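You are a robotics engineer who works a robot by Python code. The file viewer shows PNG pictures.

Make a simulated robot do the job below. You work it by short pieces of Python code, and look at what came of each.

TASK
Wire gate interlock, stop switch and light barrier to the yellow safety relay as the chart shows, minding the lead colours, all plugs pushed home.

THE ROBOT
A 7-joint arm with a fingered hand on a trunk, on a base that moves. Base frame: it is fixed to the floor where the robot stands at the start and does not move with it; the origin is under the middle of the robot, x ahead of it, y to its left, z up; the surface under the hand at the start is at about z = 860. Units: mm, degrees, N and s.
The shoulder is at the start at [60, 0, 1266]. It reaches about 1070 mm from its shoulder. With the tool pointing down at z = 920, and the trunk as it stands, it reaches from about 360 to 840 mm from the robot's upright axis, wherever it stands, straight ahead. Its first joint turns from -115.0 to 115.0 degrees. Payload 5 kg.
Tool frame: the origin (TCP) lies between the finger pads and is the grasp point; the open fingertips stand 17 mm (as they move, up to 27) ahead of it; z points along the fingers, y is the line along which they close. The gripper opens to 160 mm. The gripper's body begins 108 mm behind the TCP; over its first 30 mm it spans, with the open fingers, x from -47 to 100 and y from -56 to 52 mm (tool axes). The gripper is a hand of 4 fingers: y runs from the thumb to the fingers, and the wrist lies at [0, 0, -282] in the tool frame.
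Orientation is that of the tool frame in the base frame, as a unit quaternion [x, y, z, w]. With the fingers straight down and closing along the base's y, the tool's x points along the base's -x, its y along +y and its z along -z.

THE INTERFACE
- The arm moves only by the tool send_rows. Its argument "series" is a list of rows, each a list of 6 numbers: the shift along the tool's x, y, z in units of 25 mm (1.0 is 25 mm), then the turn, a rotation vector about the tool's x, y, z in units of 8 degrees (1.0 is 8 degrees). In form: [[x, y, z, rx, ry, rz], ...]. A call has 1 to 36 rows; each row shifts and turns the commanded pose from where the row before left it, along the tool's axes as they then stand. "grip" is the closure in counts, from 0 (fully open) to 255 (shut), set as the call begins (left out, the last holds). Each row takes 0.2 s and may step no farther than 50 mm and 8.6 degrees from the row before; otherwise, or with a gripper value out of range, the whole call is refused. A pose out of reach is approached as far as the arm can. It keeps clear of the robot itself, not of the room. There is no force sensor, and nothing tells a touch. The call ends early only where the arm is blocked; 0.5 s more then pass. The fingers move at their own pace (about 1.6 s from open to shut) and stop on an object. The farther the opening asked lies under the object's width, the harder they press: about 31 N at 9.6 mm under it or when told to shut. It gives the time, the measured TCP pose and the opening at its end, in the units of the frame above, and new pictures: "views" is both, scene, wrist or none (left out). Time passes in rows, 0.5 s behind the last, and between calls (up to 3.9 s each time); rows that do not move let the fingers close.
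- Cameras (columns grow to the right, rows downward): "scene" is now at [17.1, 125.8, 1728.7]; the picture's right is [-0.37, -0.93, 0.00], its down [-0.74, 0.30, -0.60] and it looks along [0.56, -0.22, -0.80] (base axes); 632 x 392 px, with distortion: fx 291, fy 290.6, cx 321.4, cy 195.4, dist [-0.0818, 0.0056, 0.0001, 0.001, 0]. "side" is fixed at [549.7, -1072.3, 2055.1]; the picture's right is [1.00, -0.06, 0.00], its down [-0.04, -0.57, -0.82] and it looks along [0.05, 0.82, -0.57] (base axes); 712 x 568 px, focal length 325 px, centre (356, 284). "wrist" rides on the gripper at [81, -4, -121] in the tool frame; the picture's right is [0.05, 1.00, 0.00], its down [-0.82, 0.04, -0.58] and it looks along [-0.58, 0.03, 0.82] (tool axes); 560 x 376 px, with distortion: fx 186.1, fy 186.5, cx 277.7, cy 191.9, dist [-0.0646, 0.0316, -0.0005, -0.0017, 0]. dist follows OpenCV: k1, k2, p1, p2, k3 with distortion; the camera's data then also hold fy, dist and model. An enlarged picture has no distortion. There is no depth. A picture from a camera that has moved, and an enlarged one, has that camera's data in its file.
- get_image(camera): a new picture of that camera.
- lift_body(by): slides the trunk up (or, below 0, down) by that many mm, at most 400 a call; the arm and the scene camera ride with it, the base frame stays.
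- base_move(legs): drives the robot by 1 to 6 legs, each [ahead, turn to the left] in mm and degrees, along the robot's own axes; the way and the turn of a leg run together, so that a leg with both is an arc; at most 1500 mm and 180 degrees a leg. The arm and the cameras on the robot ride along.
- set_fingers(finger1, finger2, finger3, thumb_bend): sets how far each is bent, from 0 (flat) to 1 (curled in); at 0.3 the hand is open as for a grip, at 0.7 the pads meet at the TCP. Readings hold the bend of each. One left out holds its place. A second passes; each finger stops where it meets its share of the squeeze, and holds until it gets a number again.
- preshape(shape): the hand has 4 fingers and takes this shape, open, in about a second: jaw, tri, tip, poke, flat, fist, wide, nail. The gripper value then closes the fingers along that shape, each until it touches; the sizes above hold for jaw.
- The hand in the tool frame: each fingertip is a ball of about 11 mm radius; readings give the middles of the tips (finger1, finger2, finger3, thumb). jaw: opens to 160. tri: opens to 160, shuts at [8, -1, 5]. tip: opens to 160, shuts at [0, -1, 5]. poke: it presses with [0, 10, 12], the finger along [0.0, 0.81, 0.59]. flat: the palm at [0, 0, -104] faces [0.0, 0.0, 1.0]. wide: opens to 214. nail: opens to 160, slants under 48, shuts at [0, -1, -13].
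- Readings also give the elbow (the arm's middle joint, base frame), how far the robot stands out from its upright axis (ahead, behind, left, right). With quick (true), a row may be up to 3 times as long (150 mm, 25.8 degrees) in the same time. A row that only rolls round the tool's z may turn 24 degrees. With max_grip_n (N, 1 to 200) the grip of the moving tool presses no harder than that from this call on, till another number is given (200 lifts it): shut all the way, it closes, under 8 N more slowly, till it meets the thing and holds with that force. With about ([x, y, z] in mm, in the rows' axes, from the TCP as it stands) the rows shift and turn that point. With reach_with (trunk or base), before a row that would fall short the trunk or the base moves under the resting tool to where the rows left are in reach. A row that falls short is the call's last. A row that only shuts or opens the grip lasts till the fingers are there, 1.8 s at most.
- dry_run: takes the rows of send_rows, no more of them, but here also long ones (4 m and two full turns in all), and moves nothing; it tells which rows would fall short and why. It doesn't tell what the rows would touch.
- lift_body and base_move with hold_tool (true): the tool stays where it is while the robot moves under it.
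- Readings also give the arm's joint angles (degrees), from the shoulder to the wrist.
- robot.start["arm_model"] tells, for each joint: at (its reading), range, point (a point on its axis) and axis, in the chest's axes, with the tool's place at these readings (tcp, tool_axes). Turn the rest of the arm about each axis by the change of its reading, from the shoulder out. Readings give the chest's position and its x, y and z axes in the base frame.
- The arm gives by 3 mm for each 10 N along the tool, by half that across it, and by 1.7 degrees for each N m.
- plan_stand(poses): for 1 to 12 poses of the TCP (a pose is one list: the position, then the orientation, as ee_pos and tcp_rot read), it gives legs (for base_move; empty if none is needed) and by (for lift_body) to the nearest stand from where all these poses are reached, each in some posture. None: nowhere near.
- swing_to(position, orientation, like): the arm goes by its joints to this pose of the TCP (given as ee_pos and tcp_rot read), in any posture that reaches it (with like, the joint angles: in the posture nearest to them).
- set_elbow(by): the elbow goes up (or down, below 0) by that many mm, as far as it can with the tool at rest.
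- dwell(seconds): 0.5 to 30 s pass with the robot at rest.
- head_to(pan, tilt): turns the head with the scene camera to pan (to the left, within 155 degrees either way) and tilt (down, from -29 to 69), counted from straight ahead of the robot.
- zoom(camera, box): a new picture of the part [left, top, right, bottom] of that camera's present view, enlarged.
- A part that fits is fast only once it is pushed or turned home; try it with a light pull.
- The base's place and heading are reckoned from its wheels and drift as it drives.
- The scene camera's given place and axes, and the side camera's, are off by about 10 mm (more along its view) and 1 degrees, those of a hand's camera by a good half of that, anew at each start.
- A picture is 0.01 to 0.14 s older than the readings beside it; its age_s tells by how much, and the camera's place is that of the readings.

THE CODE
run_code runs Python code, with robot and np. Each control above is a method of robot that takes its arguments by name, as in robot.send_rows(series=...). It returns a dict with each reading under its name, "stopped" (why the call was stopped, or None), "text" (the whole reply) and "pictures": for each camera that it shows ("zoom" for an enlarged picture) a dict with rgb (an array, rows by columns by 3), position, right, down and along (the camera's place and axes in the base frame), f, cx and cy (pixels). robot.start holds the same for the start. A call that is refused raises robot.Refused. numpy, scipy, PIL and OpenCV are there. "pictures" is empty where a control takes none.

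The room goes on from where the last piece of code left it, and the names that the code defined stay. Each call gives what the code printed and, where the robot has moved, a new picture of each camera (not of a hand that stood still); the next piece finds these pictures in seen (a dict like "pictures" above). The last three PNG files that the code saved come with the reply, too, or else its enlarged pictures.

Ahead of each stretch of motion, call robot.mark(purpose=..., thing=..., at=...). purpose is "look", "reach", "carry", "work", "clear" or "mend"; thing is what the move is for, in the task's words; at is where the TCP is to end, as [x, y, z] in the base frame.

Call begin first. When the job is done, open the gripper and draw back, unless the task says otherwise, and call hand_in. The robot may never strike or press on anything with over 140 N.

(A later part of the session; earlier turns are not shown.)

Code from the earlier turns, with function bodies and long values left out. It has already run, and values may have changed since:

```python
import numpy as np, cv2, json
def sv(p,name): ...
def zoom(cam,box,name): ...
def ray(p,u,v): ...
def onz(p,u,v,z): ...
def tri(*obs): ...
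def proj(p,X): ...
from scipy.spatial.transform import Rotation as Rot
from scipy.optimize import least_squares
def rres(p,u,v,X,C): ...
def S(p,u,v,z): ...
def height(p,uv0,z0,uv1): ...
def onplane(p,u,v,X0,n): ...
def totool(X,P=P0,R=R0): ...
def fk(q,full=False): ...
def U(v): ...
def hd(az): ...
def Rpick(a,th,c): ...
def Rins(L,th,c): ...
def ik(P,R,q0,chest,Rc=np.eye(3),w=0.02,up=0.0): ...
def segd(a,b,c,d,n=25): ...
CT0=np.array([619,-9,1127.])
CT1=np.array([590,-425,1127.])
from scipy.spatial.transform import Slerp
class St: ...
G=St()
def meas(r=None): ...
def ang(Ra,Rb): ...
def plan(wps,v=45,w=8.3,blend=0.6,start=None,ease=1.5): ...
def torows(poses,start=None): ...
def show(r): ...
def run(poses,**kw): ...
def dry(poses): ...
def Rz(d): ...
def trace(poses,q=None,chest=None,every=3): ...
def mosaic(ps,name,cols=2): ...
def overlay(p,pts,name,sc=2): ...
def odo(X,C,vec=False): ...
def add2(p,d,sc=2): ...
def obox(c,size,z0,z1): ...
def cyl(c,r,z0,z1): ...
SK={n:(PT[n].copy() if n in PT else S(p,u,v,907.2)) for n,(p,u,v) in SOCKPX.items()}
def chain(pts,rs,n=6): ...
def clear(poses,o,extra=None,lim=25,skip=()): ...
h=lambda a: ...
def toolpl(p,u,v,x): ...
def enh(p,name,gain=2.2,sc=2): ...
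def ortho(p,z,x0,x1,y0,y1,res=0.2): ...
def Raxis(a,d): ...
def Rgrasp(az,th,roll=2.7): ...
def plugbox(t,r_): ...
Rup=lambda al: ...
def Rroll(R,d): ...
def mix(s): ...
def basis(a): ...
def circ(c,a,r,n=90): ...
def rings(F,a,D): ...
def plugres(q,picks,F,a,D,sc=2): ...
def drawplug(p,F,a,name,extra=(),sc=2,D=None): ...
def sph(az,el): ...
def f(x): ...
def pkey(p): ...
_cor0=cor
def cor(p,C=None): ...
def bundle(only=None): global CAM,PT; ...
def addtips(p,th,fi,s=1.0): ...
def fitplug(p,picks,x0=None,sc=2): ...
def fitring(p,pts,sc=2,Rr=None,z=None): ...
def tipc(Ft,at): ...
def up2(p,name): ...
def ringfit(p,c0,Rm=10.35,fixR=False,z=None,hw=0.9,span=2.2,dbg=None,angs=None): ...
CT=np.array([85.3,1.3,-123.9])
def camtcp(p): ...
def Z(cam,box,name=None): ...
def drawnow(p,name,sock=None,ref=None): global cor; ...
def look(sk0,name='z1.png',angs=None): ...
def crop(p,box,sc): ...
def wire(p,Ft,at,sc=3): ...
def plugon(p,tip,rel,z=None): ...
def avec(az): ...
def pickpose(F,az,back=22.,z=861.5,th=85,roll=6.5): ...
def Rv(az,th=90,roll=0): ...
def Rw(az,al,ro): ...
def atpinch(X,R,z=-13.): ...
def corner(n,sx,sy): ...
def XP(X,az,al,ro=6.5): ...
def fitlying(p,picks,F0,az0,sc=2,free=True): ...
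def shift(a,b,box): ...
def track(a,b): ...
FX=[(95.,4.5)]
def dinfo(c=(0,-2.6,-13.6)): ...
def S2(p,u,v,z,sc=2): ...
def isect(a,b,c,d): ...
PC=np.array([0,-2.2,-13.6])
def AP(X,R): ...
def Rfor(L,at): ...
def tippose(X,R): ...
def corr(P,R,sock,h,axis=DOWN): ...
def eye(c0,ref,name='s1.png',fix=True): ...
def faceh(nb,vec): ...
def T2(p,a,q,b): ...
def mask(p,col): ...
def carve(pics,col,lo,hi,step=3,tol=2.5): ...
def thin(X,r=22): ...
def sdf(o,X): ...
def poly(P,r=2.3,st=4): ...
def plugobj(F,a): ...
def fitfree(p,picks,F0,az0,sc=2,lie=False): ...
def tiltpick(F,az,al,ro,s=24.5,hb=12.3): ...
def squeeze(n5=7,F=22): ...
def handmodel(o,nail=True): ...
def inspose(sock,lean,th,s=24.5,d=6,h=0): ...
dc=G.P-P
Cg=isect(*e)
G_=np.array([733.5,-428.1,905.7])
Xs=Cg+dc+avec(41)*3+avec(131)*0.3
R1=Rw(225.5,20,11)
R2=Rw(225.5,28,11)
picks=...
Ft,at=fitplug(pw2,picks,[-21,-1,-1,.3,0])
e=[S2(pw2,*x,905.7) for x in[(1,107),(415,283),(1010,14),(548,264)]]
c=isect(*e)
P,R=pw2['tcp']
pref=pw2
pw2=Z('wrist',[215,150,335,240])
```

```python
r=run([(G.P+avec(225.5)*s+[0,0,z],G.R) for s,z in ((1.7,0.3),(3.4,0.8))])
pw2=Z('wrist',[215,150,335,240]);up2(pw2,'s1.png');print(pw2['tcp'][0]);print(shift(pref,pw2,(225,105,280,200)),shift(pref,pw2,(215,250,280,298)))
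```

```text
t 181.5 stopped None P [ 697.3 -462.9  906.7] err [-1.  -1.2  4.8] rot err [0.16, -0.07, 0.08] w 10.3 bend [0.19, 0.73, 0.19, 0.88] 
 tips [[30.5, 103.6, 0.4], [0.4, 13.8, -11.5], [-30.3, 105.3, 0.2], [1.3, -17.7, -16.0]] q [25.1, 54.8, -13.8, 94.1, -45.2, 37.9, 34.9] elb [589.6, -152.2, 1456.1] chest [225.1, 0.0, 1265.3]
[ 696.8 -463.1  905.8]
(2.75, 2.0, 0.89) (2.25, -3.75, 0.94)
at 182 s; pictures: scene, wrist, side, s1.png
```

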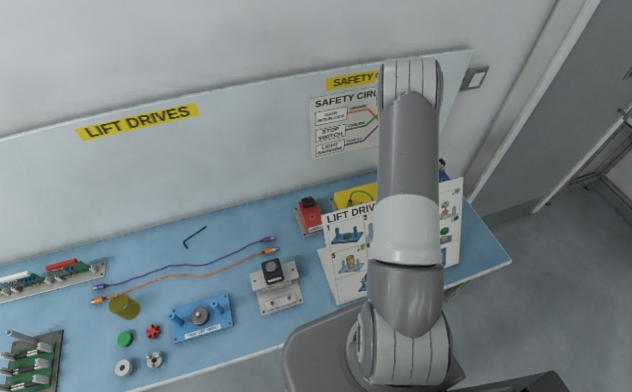

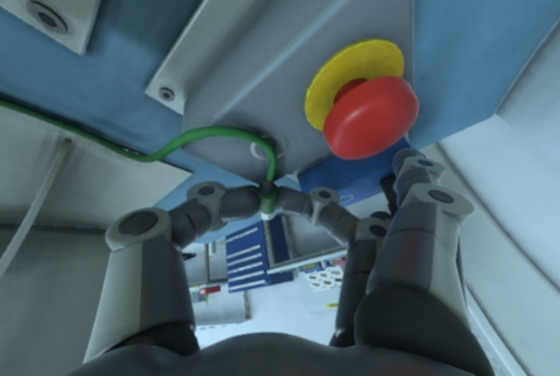

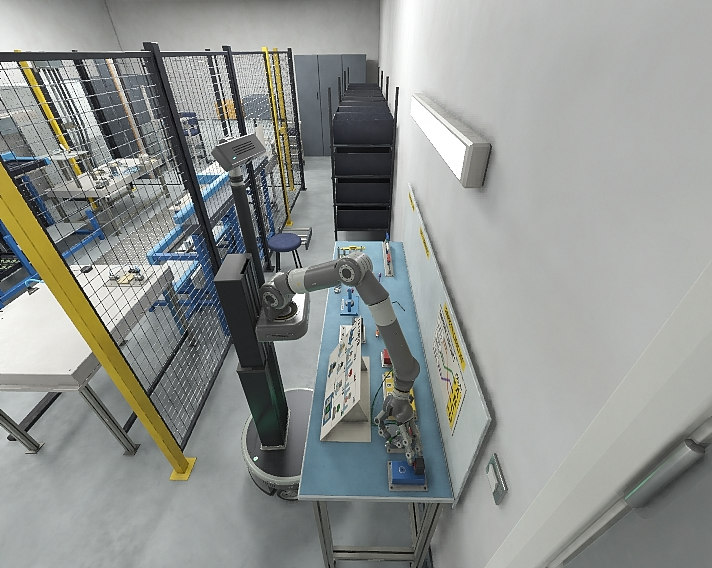

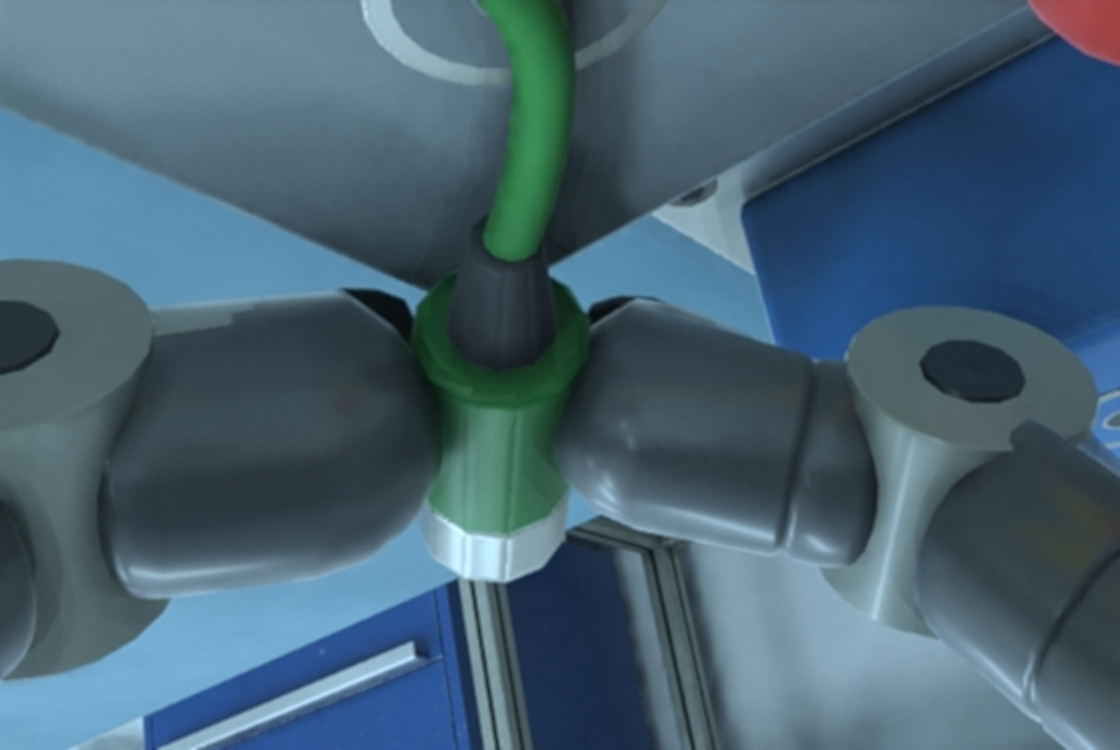

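```python
r=run([(G.P+avec(225.5)*s+[0,0,z],G.R) for s,z in ((2,0),(4,0.3))])
pw2=Z('wrist',[215,150,335,240]);up2(pw2,'s1.png');print(pw2['tcp'][0]);print(shift(pref,pw2,(225,105,280,200)),shift(pref,pw2,(215,250,280,298)))
```

```text
t 182.3 stopped None P [ 694.7 -467.   903.4] err [-0.8 -2.4  1.2] rot err [0.16, -0.07, 0.08] w 9.3 bend [0.19, 0.73, 0.19, 0.58] 
 tips [[30.5, 103.6, 0.4], [0.4, 13.8, -11.5], [-30.3, 105.3, 0.2], [-0.3, -18.6, -14.9]] q [25.4, 55.0, -14.0, 94.2, -45.2, 37.3, 35.0] elb [586.4, -157.0, 1462.1] chest [225.4, -0.2, 1265.9]
[ 692.8 -467.2  904.7]
(12.0, 16.0, 0.43) (-4.0, -14.25, 0.81)
at 182 s; pictures: scene, wrist, side, s1.png
```

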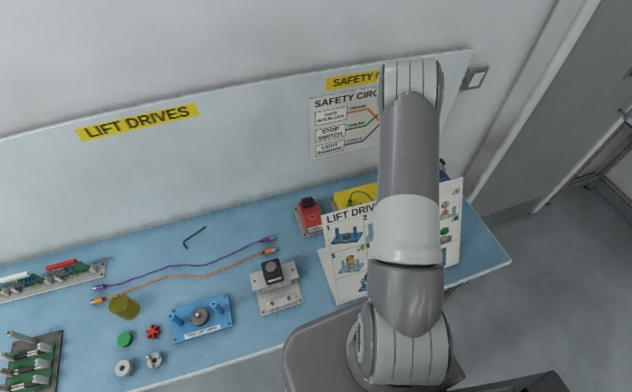

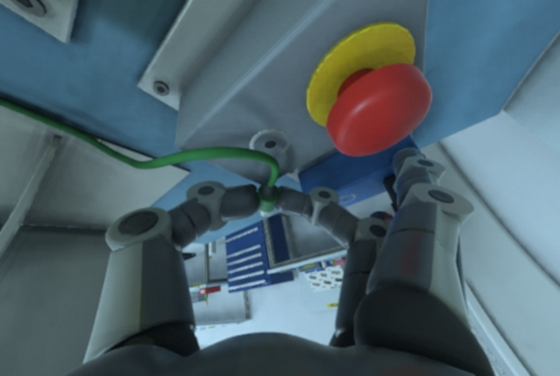

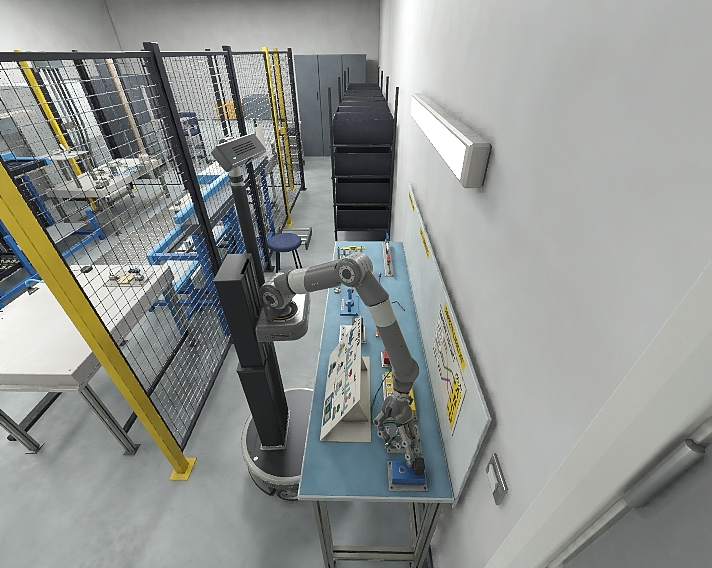

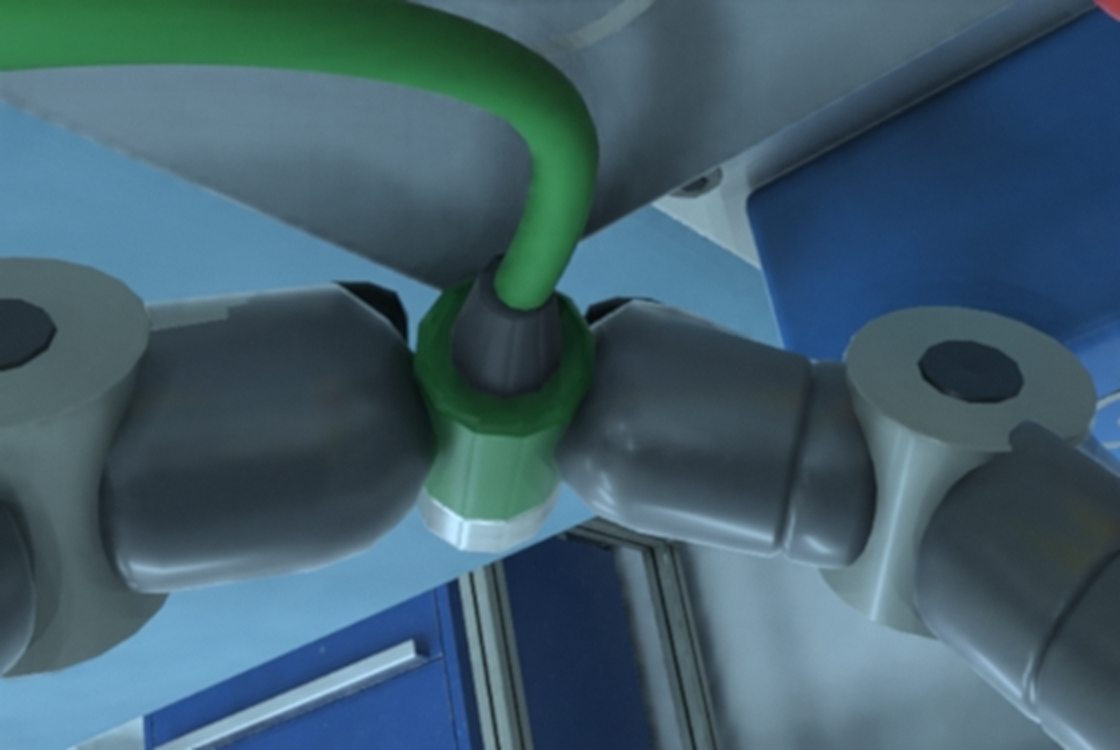

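```python
picks=dict(sil=[(415,360),(594,355),(419,510),(556,500)],junc=[(432,497),(465,520),(505,521),(540,506)],front=[(428,530),(460,549),(497,553),(530,540)],back=[(435,412),(472,435),(520,436),(565,420)],rel=[(520,310),(498,298),(548,298)],rel0=[(505,396),(465,380),(548,378)])
Ft,at=fitplug(pw2,picks,[-20,-1,2,.55,0]);dinfo((0,-2.2,-13.2));drawnow(pw2,'s1.png')
FX[0]=(94.5,4.5)
for a in(-122,-127,-132,-137):
    R=Rfor(hd(a),at);print(a,end=' ');clear([tippose(G_-[0,0,10],R)],14,lim=14)
Ri=Rfor(hd(-128),at);sl=Slerp([0,1],Rot.from_matrix([G.R,Ri]));print(ang(G.R,Ri))
W11=[(G.P+[0,0,35.],G.R),AP([700,-445,985],sl(.3).as_matrix()),AP([722,-432,1000],sl(.85).as_matrix()),tippose(G_+[1.5,2,40],Ri),tippose(G_+[1.5,2,10],Ri)]
p11=plan(W11,v=22,w=8.3,blend=0.7,ease=1.5);print(len(p11));clear(p11[1:],14,lim=22);q=trace(p11,every=3);dry(p11)
```

```text
F tool [-20.3  -1.5   2.7] axis [-0.863, -0.054, 0.503] theta 59.8 at x=0 [-0.  -0.2 -9.1] rms 0.30
s -25.5 d [1.7 2.1 3.1]
-122 [(('f2', 'estop'), (3.6, 0)), (('thumb', 'greybox'), (12.3, 0)), (('f3', 'greybox'), (12.3, 0)), (('f3', 'bluebox'), (12.5, 0))]
-127 [(('f2', 'estop'), (6.2, 0)), (('f3', 'bluebox'), (9.3, 0)), (('thumb', 'greybox'), (12.3, 0))]
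-132 [(('f3', 'bluebox'), (5.7, 0)), (('f2', 'estop'), (8.5, 0)), (('thumb', 'greybox'), (12.3, 0))]
-137 [(('f3', 'bluebox'), (2.2, 0)), (('f2', 'estop'), (10.6, 0)), (('thumb', 'greybox'), (12.3, 0))]
88.4640783280768
15
[(('f2', 'estop'), (11.2, 13)), (('f3', 'sensor'), (13.5, 0)), (('f1', 'bluebox'), (16.2, 0)), (('thumb', 'greybox'), (19.9, 0)), (('f1', 'sensor'), (20.4, 0)), (('f3', 'greybox'), (21.1, 13))]
0 [ 695. -465.  909.] [ 25.  54. -14.  94. -45.  38.  35.] e0.0 elb [ 586. -152. 1460.] card 149
3 [ 700. -455.  958.] [ 34.  45. -10.  98. -21.  35.   6.] e0.0 elb [ 530. -174. 1513.] card 115
6 [ 710. -443.  977.] [ 47.  44.  -6.  95.  14.  45. -39.] e0.0 elb [ 483. -219. 1519.] card 88
9 [ 724. -432.  986.] [ 56.  51.  -5.  87.  27.  70. -67.] e0.0 elb [ 465. -272. 1479.] card 91
12 [ 739. -421.  970.] [ 62.  66.  -4.  72.  28.  96. -84.] e0.0 elb [ 458. -327. 1387.] card 130
14 [ 741. -420.  944.] [ 62.  70.  -3.  69.  28.  97. -86.] e0.0 elb [ 459. -336. 1358.] card 121
15 every row is in reach
fingertips at the last pose, as now bent (base frame): [[826.0, -478.0, 976.0], [743.0, -438.0, 951.0], [809.0, -504.0, 925.0], [716.0, -419.0, 951.0]]
at 182 s; pictures: scene, wrist, side, s1.png
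```

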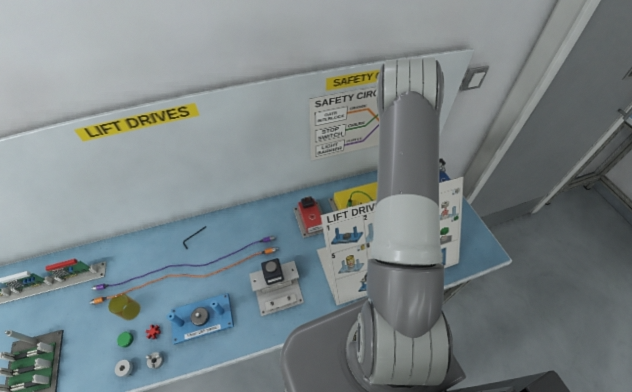

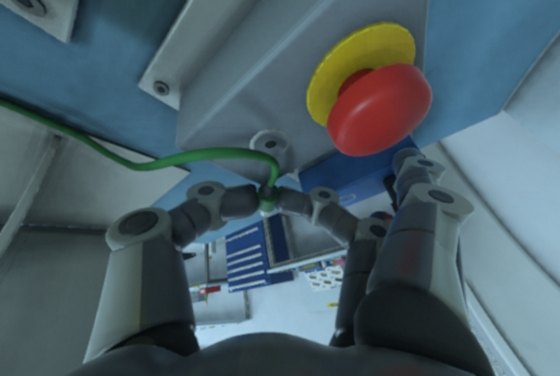

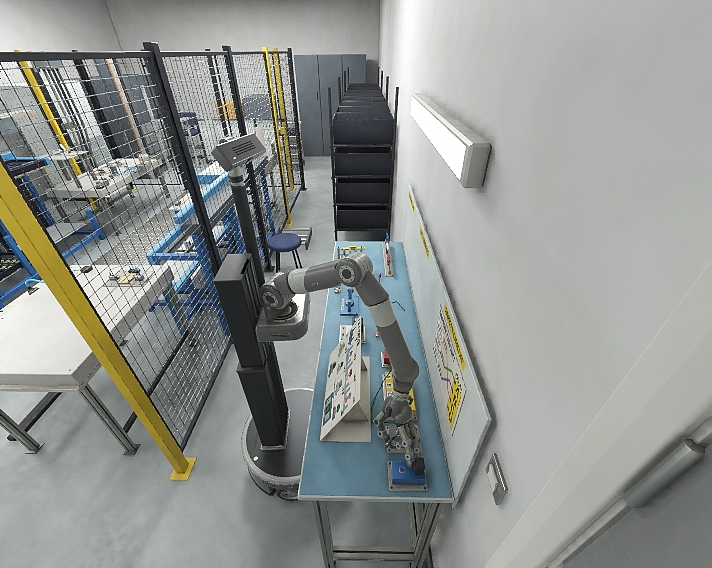

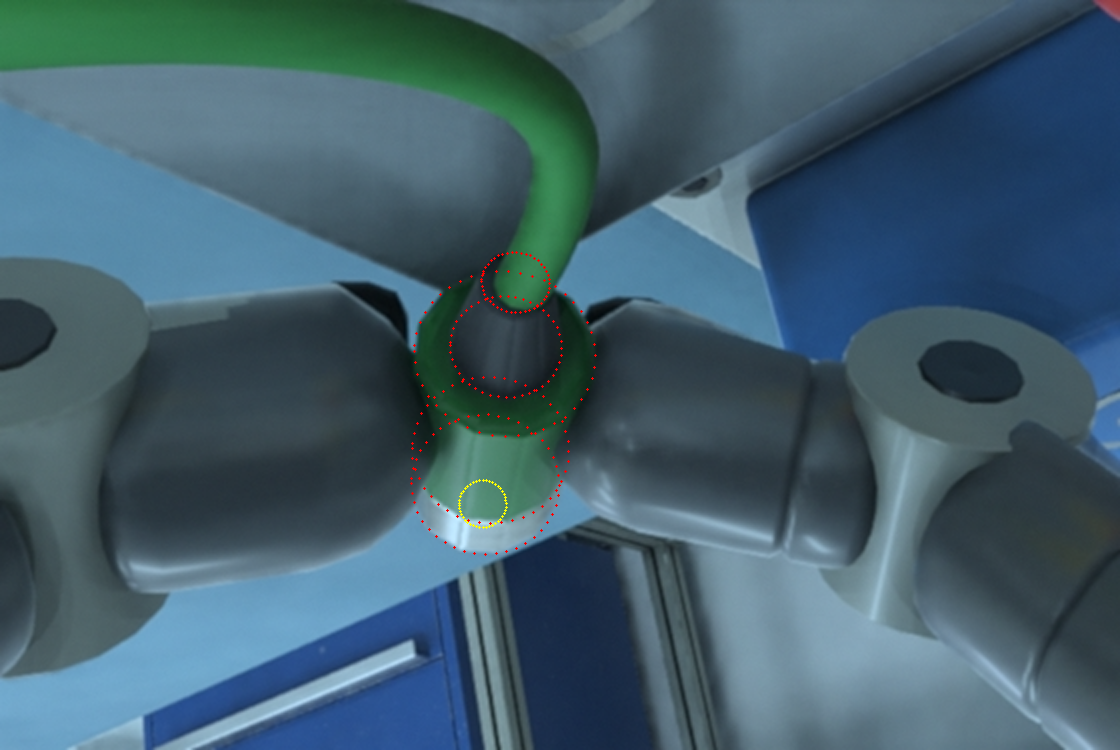

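```python
print([(j['at'],j['range']) for j in robot.start['arm_model']['joints']] if 'joints' in robot.start['arm_model'] else robot.start['arm_model'])
def swivel(P,R,step=15):
    ch=np.array(G.last['chest position']);q0=np.array(G.last['joint angles']);q,e,pts=ik(P,R,q0,ch,w=0.05)
    Sh,E,Wr=pts[1],pts[3],P-R[:,2]*282;ax=U(Wr-Sh);c=Sh+ax*((E-Sh)@ax);rad=np.linalg.norm(E-c);up=U(np.array([0,0,1.])-ax*ax[2]);sd=np.cross(up,ax)
    print('wrist',Wr.round(0),'cur swivel %.0f'%np.degrees(np.arctan2((E-c)@sd,(E-c)@up)),[(a,round(segd(c+rad*(np.cos(np.radians(a))*up+np.sin(np.radians(a))*sd),Wr,CT0,CT1))) for a in range(-60,61,step)])
    return Sh
Ri=Rfor(hd(-130),at);sl=Slerp([0,1],Rot.from_matrix([G.R,Ri]))
for X,t in(([700,-455,960],.15),([710,-450,1010],.4),([725,-440,1030],.6),([733,-432,1020],.8),([735,-428,990],1.),([735,-428,930],1.)):Sh=swivel(*AP(X,sl(t).as_matrix()))
def swiv(r):
    P,R=meas(r);Sh=np.array(r['chest position'])+[60,0,0];Wr=P-R[:,2]*282;E=np.array(r['elbow']);ax=U(Wr-Sh);c=Sh+ax*((E-Sh)@ax);up=U(np.array([0,0,1.])-ax*ax[2]);sd=np.cross(up,ax)
    print('swivel %.0f'%np.degrees(np.arctan2((E-c)@sd,(E-c)@up)),'forearm-card %.0f'%segd(E,Wr,CT0,CT1))
swiv(G.last)
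```

```text
{'at': [-3.29, 20.79, -23.04, 111.96, -4.79, 57.54, -130.68], 'range': [[-112.0, 112.0], [-18.0, 155.0], [-147.0, 147.0], [2.0, 147.0], [-164.0, 164.0], [-164.0, 164.0], [-172.0, 172.0]], 'point': [[59.9, 0.0, -99.9], [59.9, 0.0, 0.1], [101.1, 2.3, 108.6], [231.9, -5.7, 348.8], [344.1, -50.8, 296.2], [527.1, -137.4, 121.8], [527.2, -137.4, 51.8]], 'axis': [[0.0, 0.0, -1.0], [-0.0574, 0.9984, 0.0], [0.3544, 0.0203, 0.9349], [0.3125, 0.9397, -0.1389], [0.6849, -0.3242, -0.6525], [0.5647, 0.6566, -0.5001], [0.0002, 0.0, -1.0]], 'slides': [False, False, False, False, False, False, False], 'tcp': [527.2, -137.4, -160.0], 'tool_axes': [[-1.0, 0.0002, -0.0002], [0.0002, 1.0, 0.0], [0.0002, 0.0, -1.0]]}
wrist [ 719. -377. 1216.] cur swivel 8 [(-60, 132), (-45, 143), (-30, 149), (-15, 152), (0, 153), (15, 153), (30, 153), (45, 153), (60, 153)]
wrist [ 662. -450. 1274.] cur swivel 6 [(-60, 164), (-45, 166), (-30, 166), (-15, 166), (0, 166), (15, 166), (30, 166), (45, 166), (60, 166)]
wrist [ 629. -503. 1273.] cur swivel 8 [(-60, 169), (-45, 169), (-30, 169), (-15, 169), (0, 169), (15, 169), (30, 169), (45, 169), (60, 167)]
wrist [ 597. -551. 1218.] cur swivel 9 [(-60, 153), (-45, 155), (-30, 155), (-15, 155), (0, 153), (15, 151), (30, 147), (45, 140), (60, 130)]
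wrist [ 572. -593. 1125.] cur swivel 8 [(-60, 152), (-45, 149), (-30, 145), (-15, 139), (0, 131), (15, 120), (30, 106), (45, 90), (60, 71)]
wrist [ 572. -593. 1065.] cur swivel 6 [(-60, 147), (-45, 140), (-30, 132), (-15, 121), (0, 107), (15, 91), (30, 72), (45, 52), (60, 30)]
swivel 11 forearm-card 147
at 182 s; pictures: none, as the robot has not moved
```

```python
W11=[(G.P+[0,0,40.],G.R),AP([706,-448,1005],sl(.35).as_matrix()),AP([728,-432,1015],sl(.88).as_matrix()),tippose(G_+[1.5,2,42],Ri),tippose(G_+[1.5,2,11],Ri)]
p11=plan(W11,v=26,w=8.3,blend=0.7,ease=1.5)
robot.mark(purpose='carry',thing='green plug to the stop switch socket',at=[float(a) for a in tippose(G_-[0,0,9.4],Ri)[0]])
r=run([(G.P,G.R)]*2+p11,grip=255,max_grip_n=22);swiv(r)
pw2=Z('wrist',[215,150,335,240]);up2(pw2,'s1.png');print(pw2['tcp'][0])
pd=Z('side',[340,350,470,490],'s2.png')
```

```text
t 186.3 stopped None P [ 738.9 -423.8  944.1] err [-1.9 -3.1 -1. ] rot err [-0.01, -0.02, -0.06] w 6.8 bend [0.27, 0.73, 0.26, 0.58] 
 tips [[29.8, 94.6, 3.3], [-0.4, 13.4, -12.5], [-30.2, 95.9, 4.4], [0.2, -17.8, -14.8]] q [89.3, 79.1, 43.5, 70.9, -9.1, 75.3, -54.9] elb [320.4, -385.1, 1307.8] chest [225.4, -1.3, 1265.3]
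swivel -44 forearm-card 146
[ 738.4 -422.9  943.3]
at 186 s; pictures: scene, wrist, side, s1.png, s2.png
```

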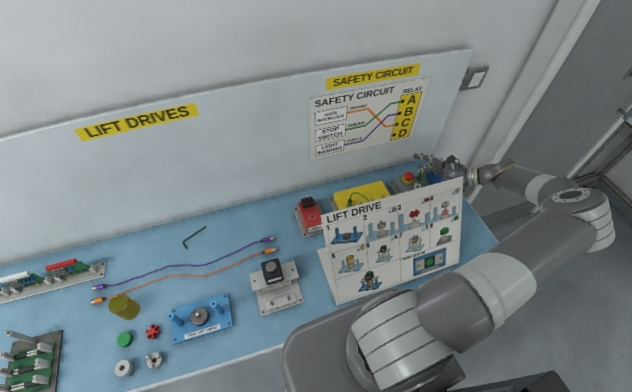

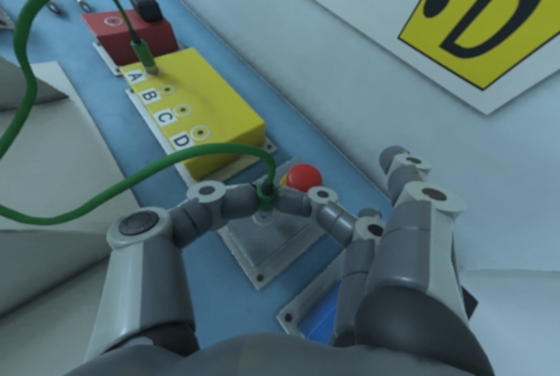

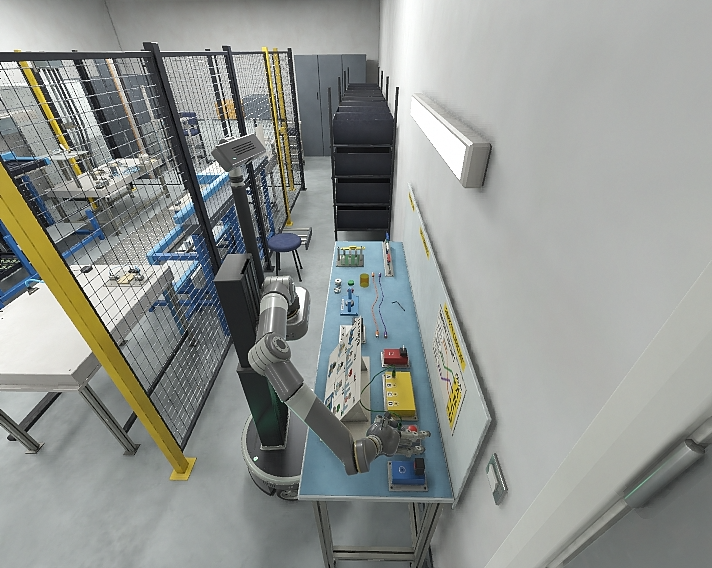

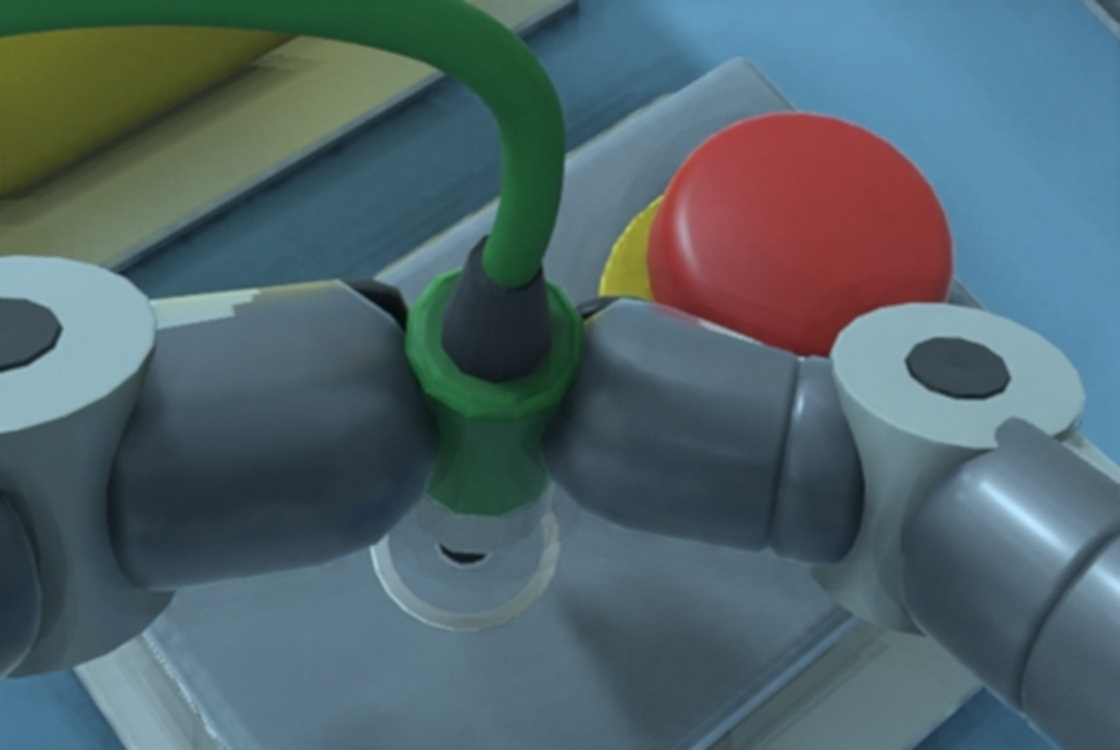

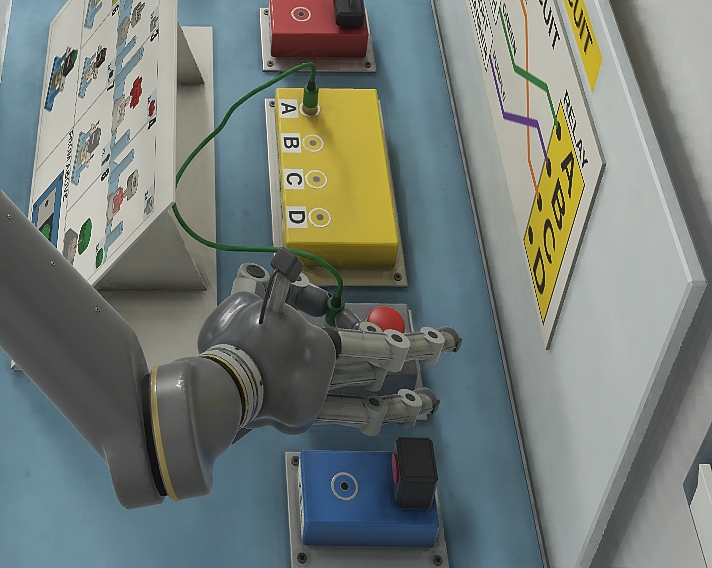

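```python
picks=dict(sil=[(405,345),(584,342),(417,505),(553,495)],junc=[(428,493),(460,514),(498,516),(535,501)],front=[(428,530),(455,548),(492,551),(525,537)],back=[(428,398),(462,419),(512,421),(556,404)],rel=[(512,287),(488,276),(540,275)],rel0=[(497,382),(455,362),(540,364)])
Ft,at=fitplug(pw2,picks,[-20,-1,2,.5,0]);dinfo((0,-2.2,-13.5))
def ringman(p,outer,inner,c0,Ro=10.9,Ri_=9.1):
    q=_cor0(p);ry=lambda u,v:ray(q,(u+.5)/2-.5,(v+.5)/2-.5)
    def f(x):
        out=[]
        for pts,Rr in((outer,Ro),(inner,Ri_)):
            for u,v in pts:
                o,d=ry(u,v);X=o+d*(x[2]-o[2])/d[2];out.append(np.linalg.norm(X[:2]-x[:2])-Rr)
        return np.array(out)
    s=least_squares(f,c0);return s.x,np.sqrt(np.mean(s.fun**2))
P,R=pw2['tcp'];cg,*i_=ringfit(pw2,G_,Rm=10.0,fixR=True);print('grey',cg,i_)
cm=ringman(pw2,[(371,550),(378,582),(408,616),(465,632),(520,617),(552,578),(561,535)],[(387,548),(394,576),(420,603),(465,615),(510,602),(538,570),(545,535)],G_);print(cm)
print('BL corner at z',[S2(pw2,742,57,z).round(1).tolist() for z in(904,906,908)])
print('pin centre - socket',P+R@tipc(Ft,at)-cg,P+R@tipc(Ft,at)-cm[0],'axis',(R@at).round(3).tolist());drawnow(pw2,'s1.png',cm[0])
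pw3=Z('wrist',[150,80,250,160]);print([ringfit(pw3,SK[k]+[0,0,1],Rm=10.0,fixR=True) for k in 'D'])
```

```text
F tool [-18.8  -1.9   1.3] axis [-0.876, -0.045, 0.48] theta 61.3 at x=0 [ 0.  -0.9 -9. ] rms 0.34
s -23.6 d [1.8 1.4 3.5]
grey [ 731.  -427.9  907.9] [10.0, 45, 0.053]
(array([ 730.3, -428.6,  910.4]), np.float64(0.10923149192119763))
BL corner at z [[807.2, -399.1, 904.0], [805.8, -399.9, 906.0], [804.5, -400.6, 908.0]]
pin centre - socket [ 0.9 -0.5 11.6] [1.6 0.1 9.1] axis [-0.012, -0.025, -1.0]
[(array([ 740.2, -304.6,  906.1]), 10.0, 90, 0.05)]
at 186 s; pictures: s1.png
```

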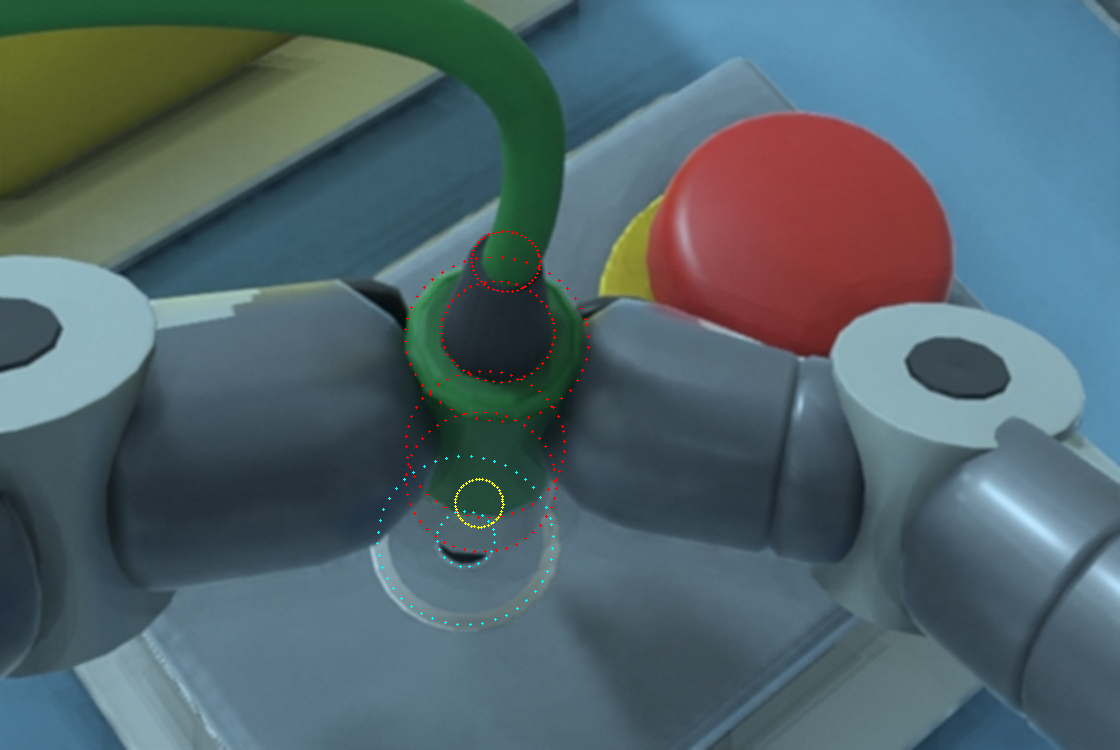

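```python
vd=U(Ft-CT);Ft=Ft+vd*1.3
def eye(c0,ref,name='s1.png',z=None,t1=(222,125,280,205),t2=(215,240,275,275)):
    p=Z('wrist',[215,150,335,240]);P,R=p['tcp']
    c,*i_=ringfit(p,c0,Rm=10.0,fixR=True)
    off=P+R@tipc(Ft,at)-c
    print('plug shift px',shift(ref,p,t1),shift(ref,p,t2),'sock',c,i_,'pin centre off',off.round(2).tolist(),'face h %.1f'%((P+R@Ft-c)[2]),'cam-cmd',(P-G.P).round(1))
    drawnow(p,name,c);return p,c,off
Pq=G.P+np.array([-0.7,0.6,-7.3])
r=run(plan([(Pq,G.R)],v=3.5,blend=0,ease=0.5))
pw4,cg,off=eye(cg,pw2)
```

```text
t 187.3 stopped None P [ 737.6 -421.2  937.5] err [-2.5 -1.1 -0.3] rot err [-0.1, 0.17, 0.21] w 6.8 bend [0.27, 0.73, 0.26, 0.58] 
 tips [[29.8, 94.6, 3.3], [-0.4, 13.4, -12.5], [-30.2, 95.9, 4.4], [0.2, -17.8, -14.8]] q [89.3, 79.6, 43.3, 71.0, -9.0, 74.9, -55.1] elb [318.2, -385.9, 1304.5] chest [225.5, -1.4, 1265.3]
plug shift px (0.0, 0.0, 1.0) (0.25, -1.0, 0.88) sock [ 730.8 -428.2  908.6] [10.0, 45, 0.051] pin centre off [-0.07, 1.05, 3.63] face h 10.4 cam-cmd [-3.  -1.7 -0.5]
at 187 s; pictures: scene, wrist, side, s1.png
```

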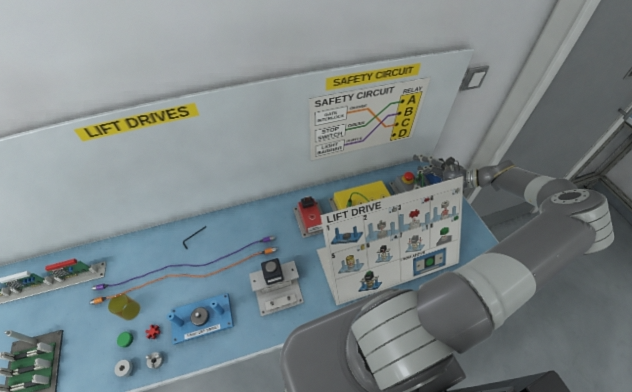

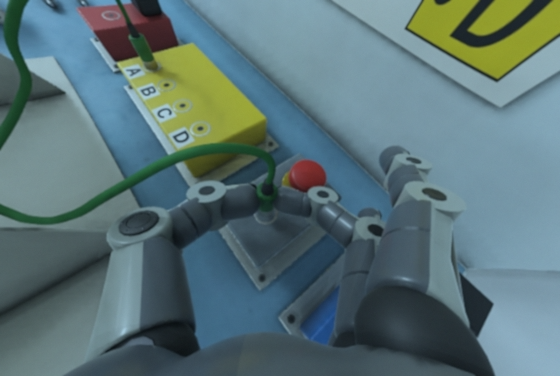

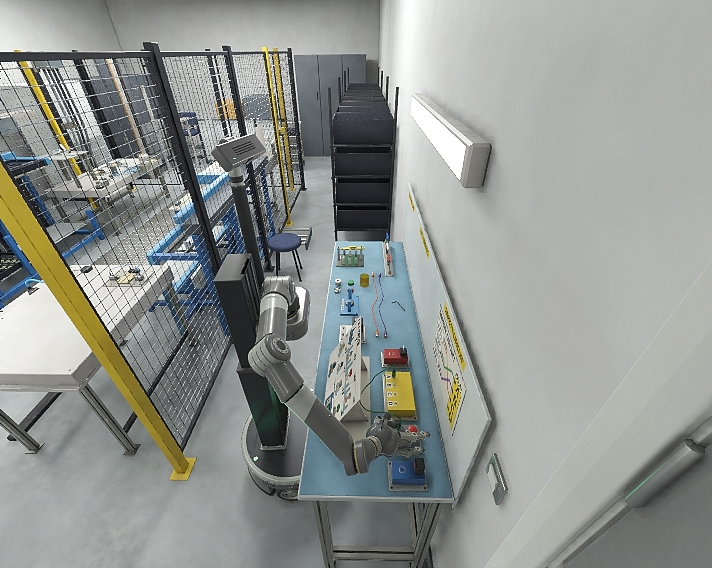

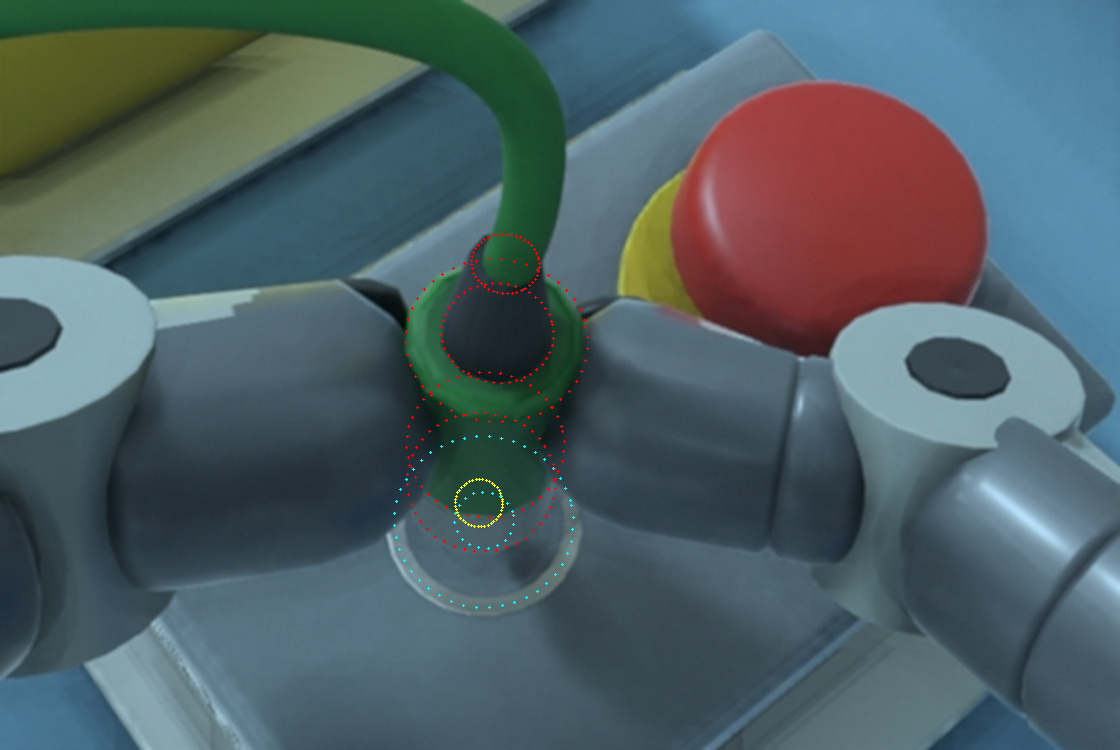

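```python
robot.mark(purpose='work',thing='green plug into the stop switch socket',at=[float(a) for a in G.P-[0,0,13]])
P0=G.P+np.array([0.3,-0.6,0])
r=run([(P0-[0,0,z],G.R) for z in (1.5,3.5,5.5,7.5,9.5)],max_grip_n=30)
pw4,cg,off=eye(cg,pw2);pz=Z('wrist',[245,195,290,230]);up2(pz,'s2.png')
```

```text
t 188.5 stopped None P [ 739.3 -421.8  930.4] err [-1.1 -1.1  2.1] rot err [-0.06, -0.04, 0.03] w 6.3 bend [0.27, 0.73, 0.27, 0.58] 
 tips [[29.8, 94.6, 3.3], [-0.5, 12.5, -11.3], [-30.3, 95.3, 5.0], [0.2, -17.8, -14.8]] q [89.0, 80.5, 43.1, 70.1, -9.1, 74.9, -55.5] elb [317.8, -386.3, 1301.6] chest [225.4, -1.3, 1265.4]
plug shift px (2.0, 0.25, 0.99) (-6.5, -7.5, 0.7) sock [ 730.5 -428.2  905.3] [10.0, 39, 0.048] pin centre off [0.16, 0.38, -1.66] face h 5.1 cam-cmd [-3.6 -1.8  0.4]
at 189 s; pictures: scene, wrist, side, s1.png, s2.png
```

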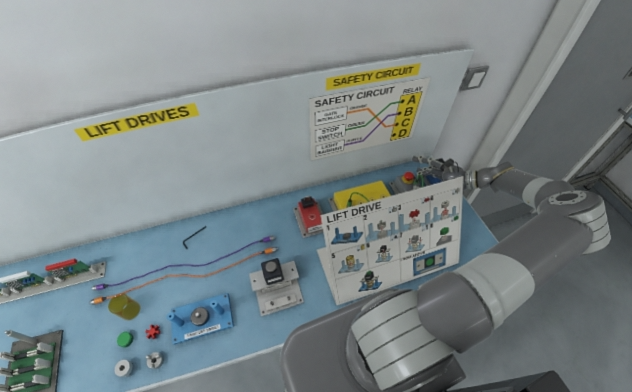

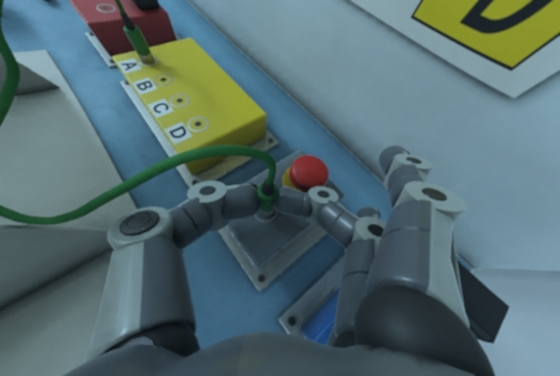

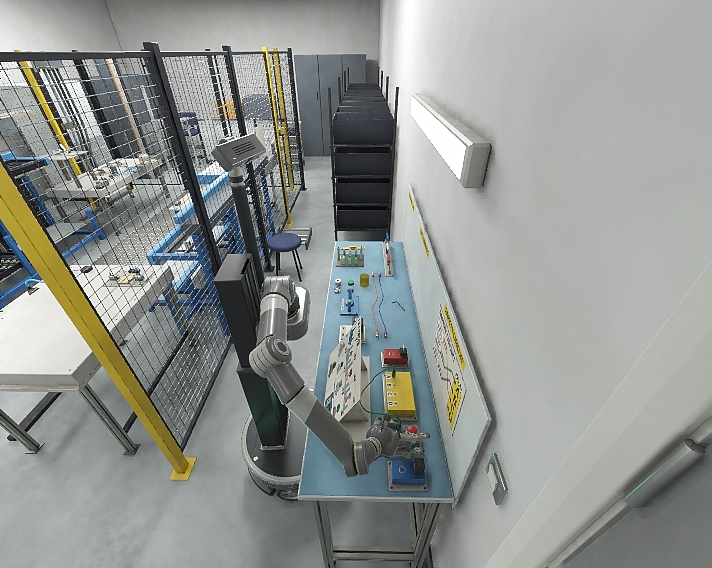

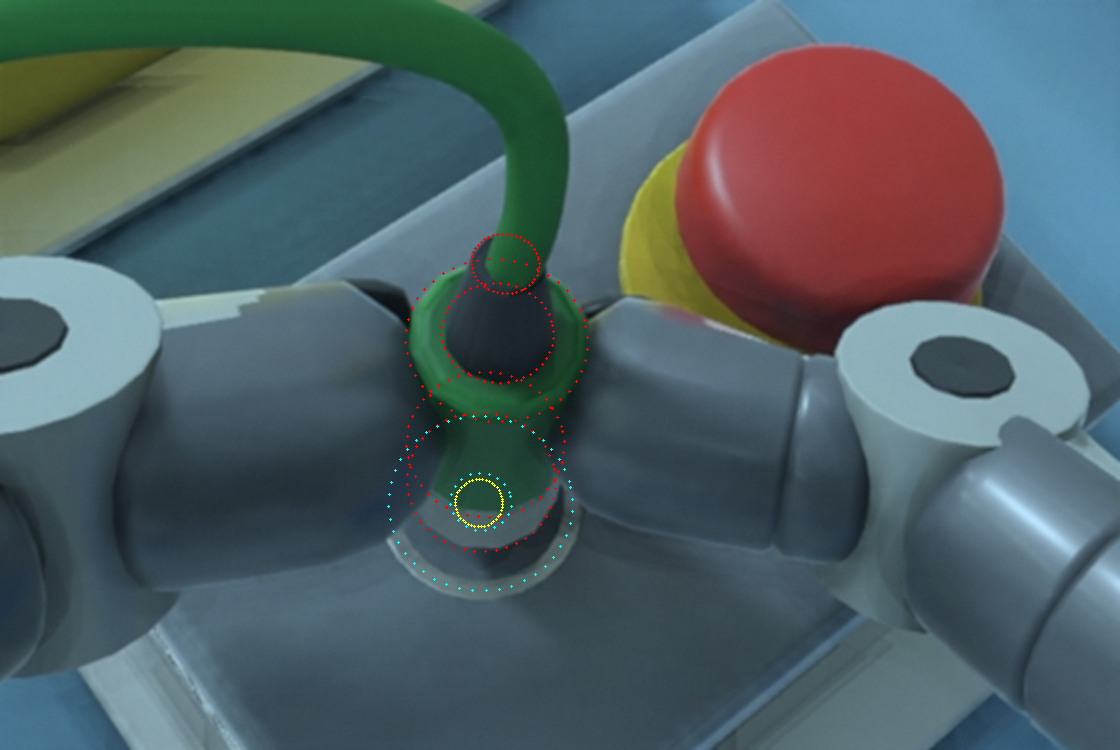

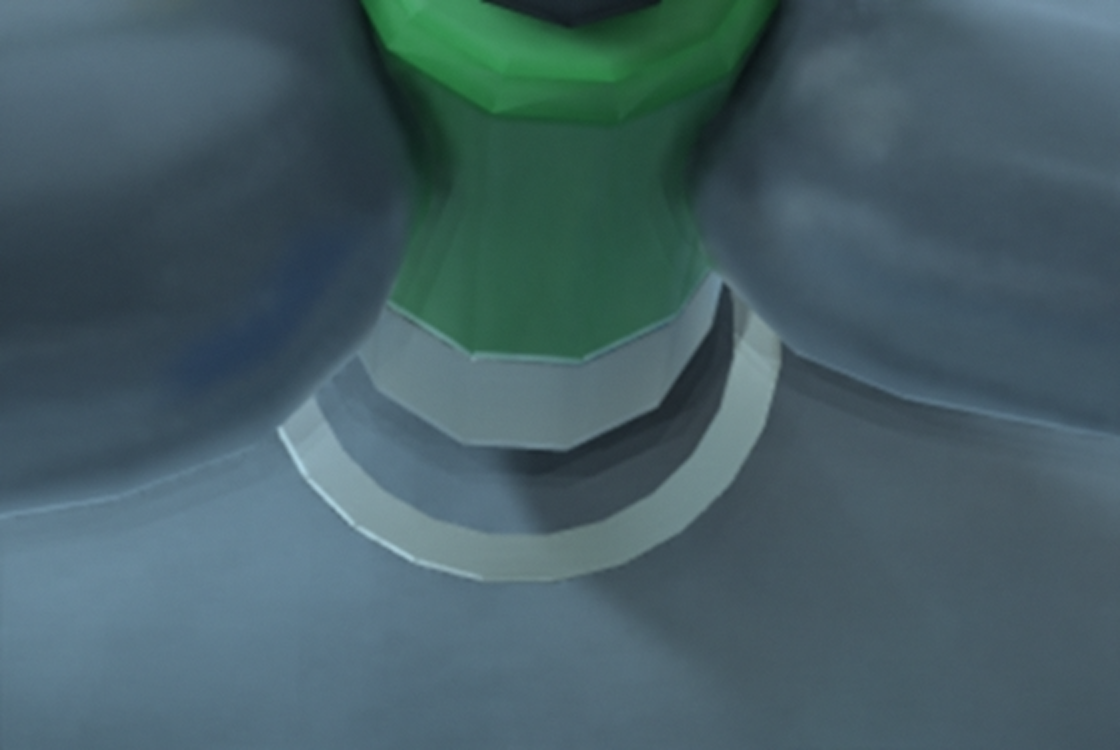

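```python
r=run([(G.P-[0,0,z],G.R) for z in (2,4,6,7.5,8.7)])
pw5=Z('wrist',[215,150,335,240]);up2(pw5,'s1.png');pz=Z('wrist',[245,195,290,230]);up2(pz,'s2.png')
pd=Z('side',[385,415,435,465],'s3.png')
```

```text
t 189.7 stopped None P [ 739.1 -422.8  924.9] err [-1.3 -2.1  5.3] rot err [-0.01, -0.02, -0.06] w 6.4 bend [0.27, 0.73, 0.27, 0.58] 
 tips [[29.8, 94.6, 3.3], [-0.5, 12.5, -11.3], [-30.3, 95.3, 5.0], [0.2, -17.8, -14.8]] q [88.7, 81.3, 42.8, 69.4, -9.2, 74.9, -55.8] elb [324.2, -387.2, 1295.8] chest [225.6, -0.0, 1265.2]
at 190 s; pictures: scene, wrist, side, s1.png, s2.png, s3.png
```

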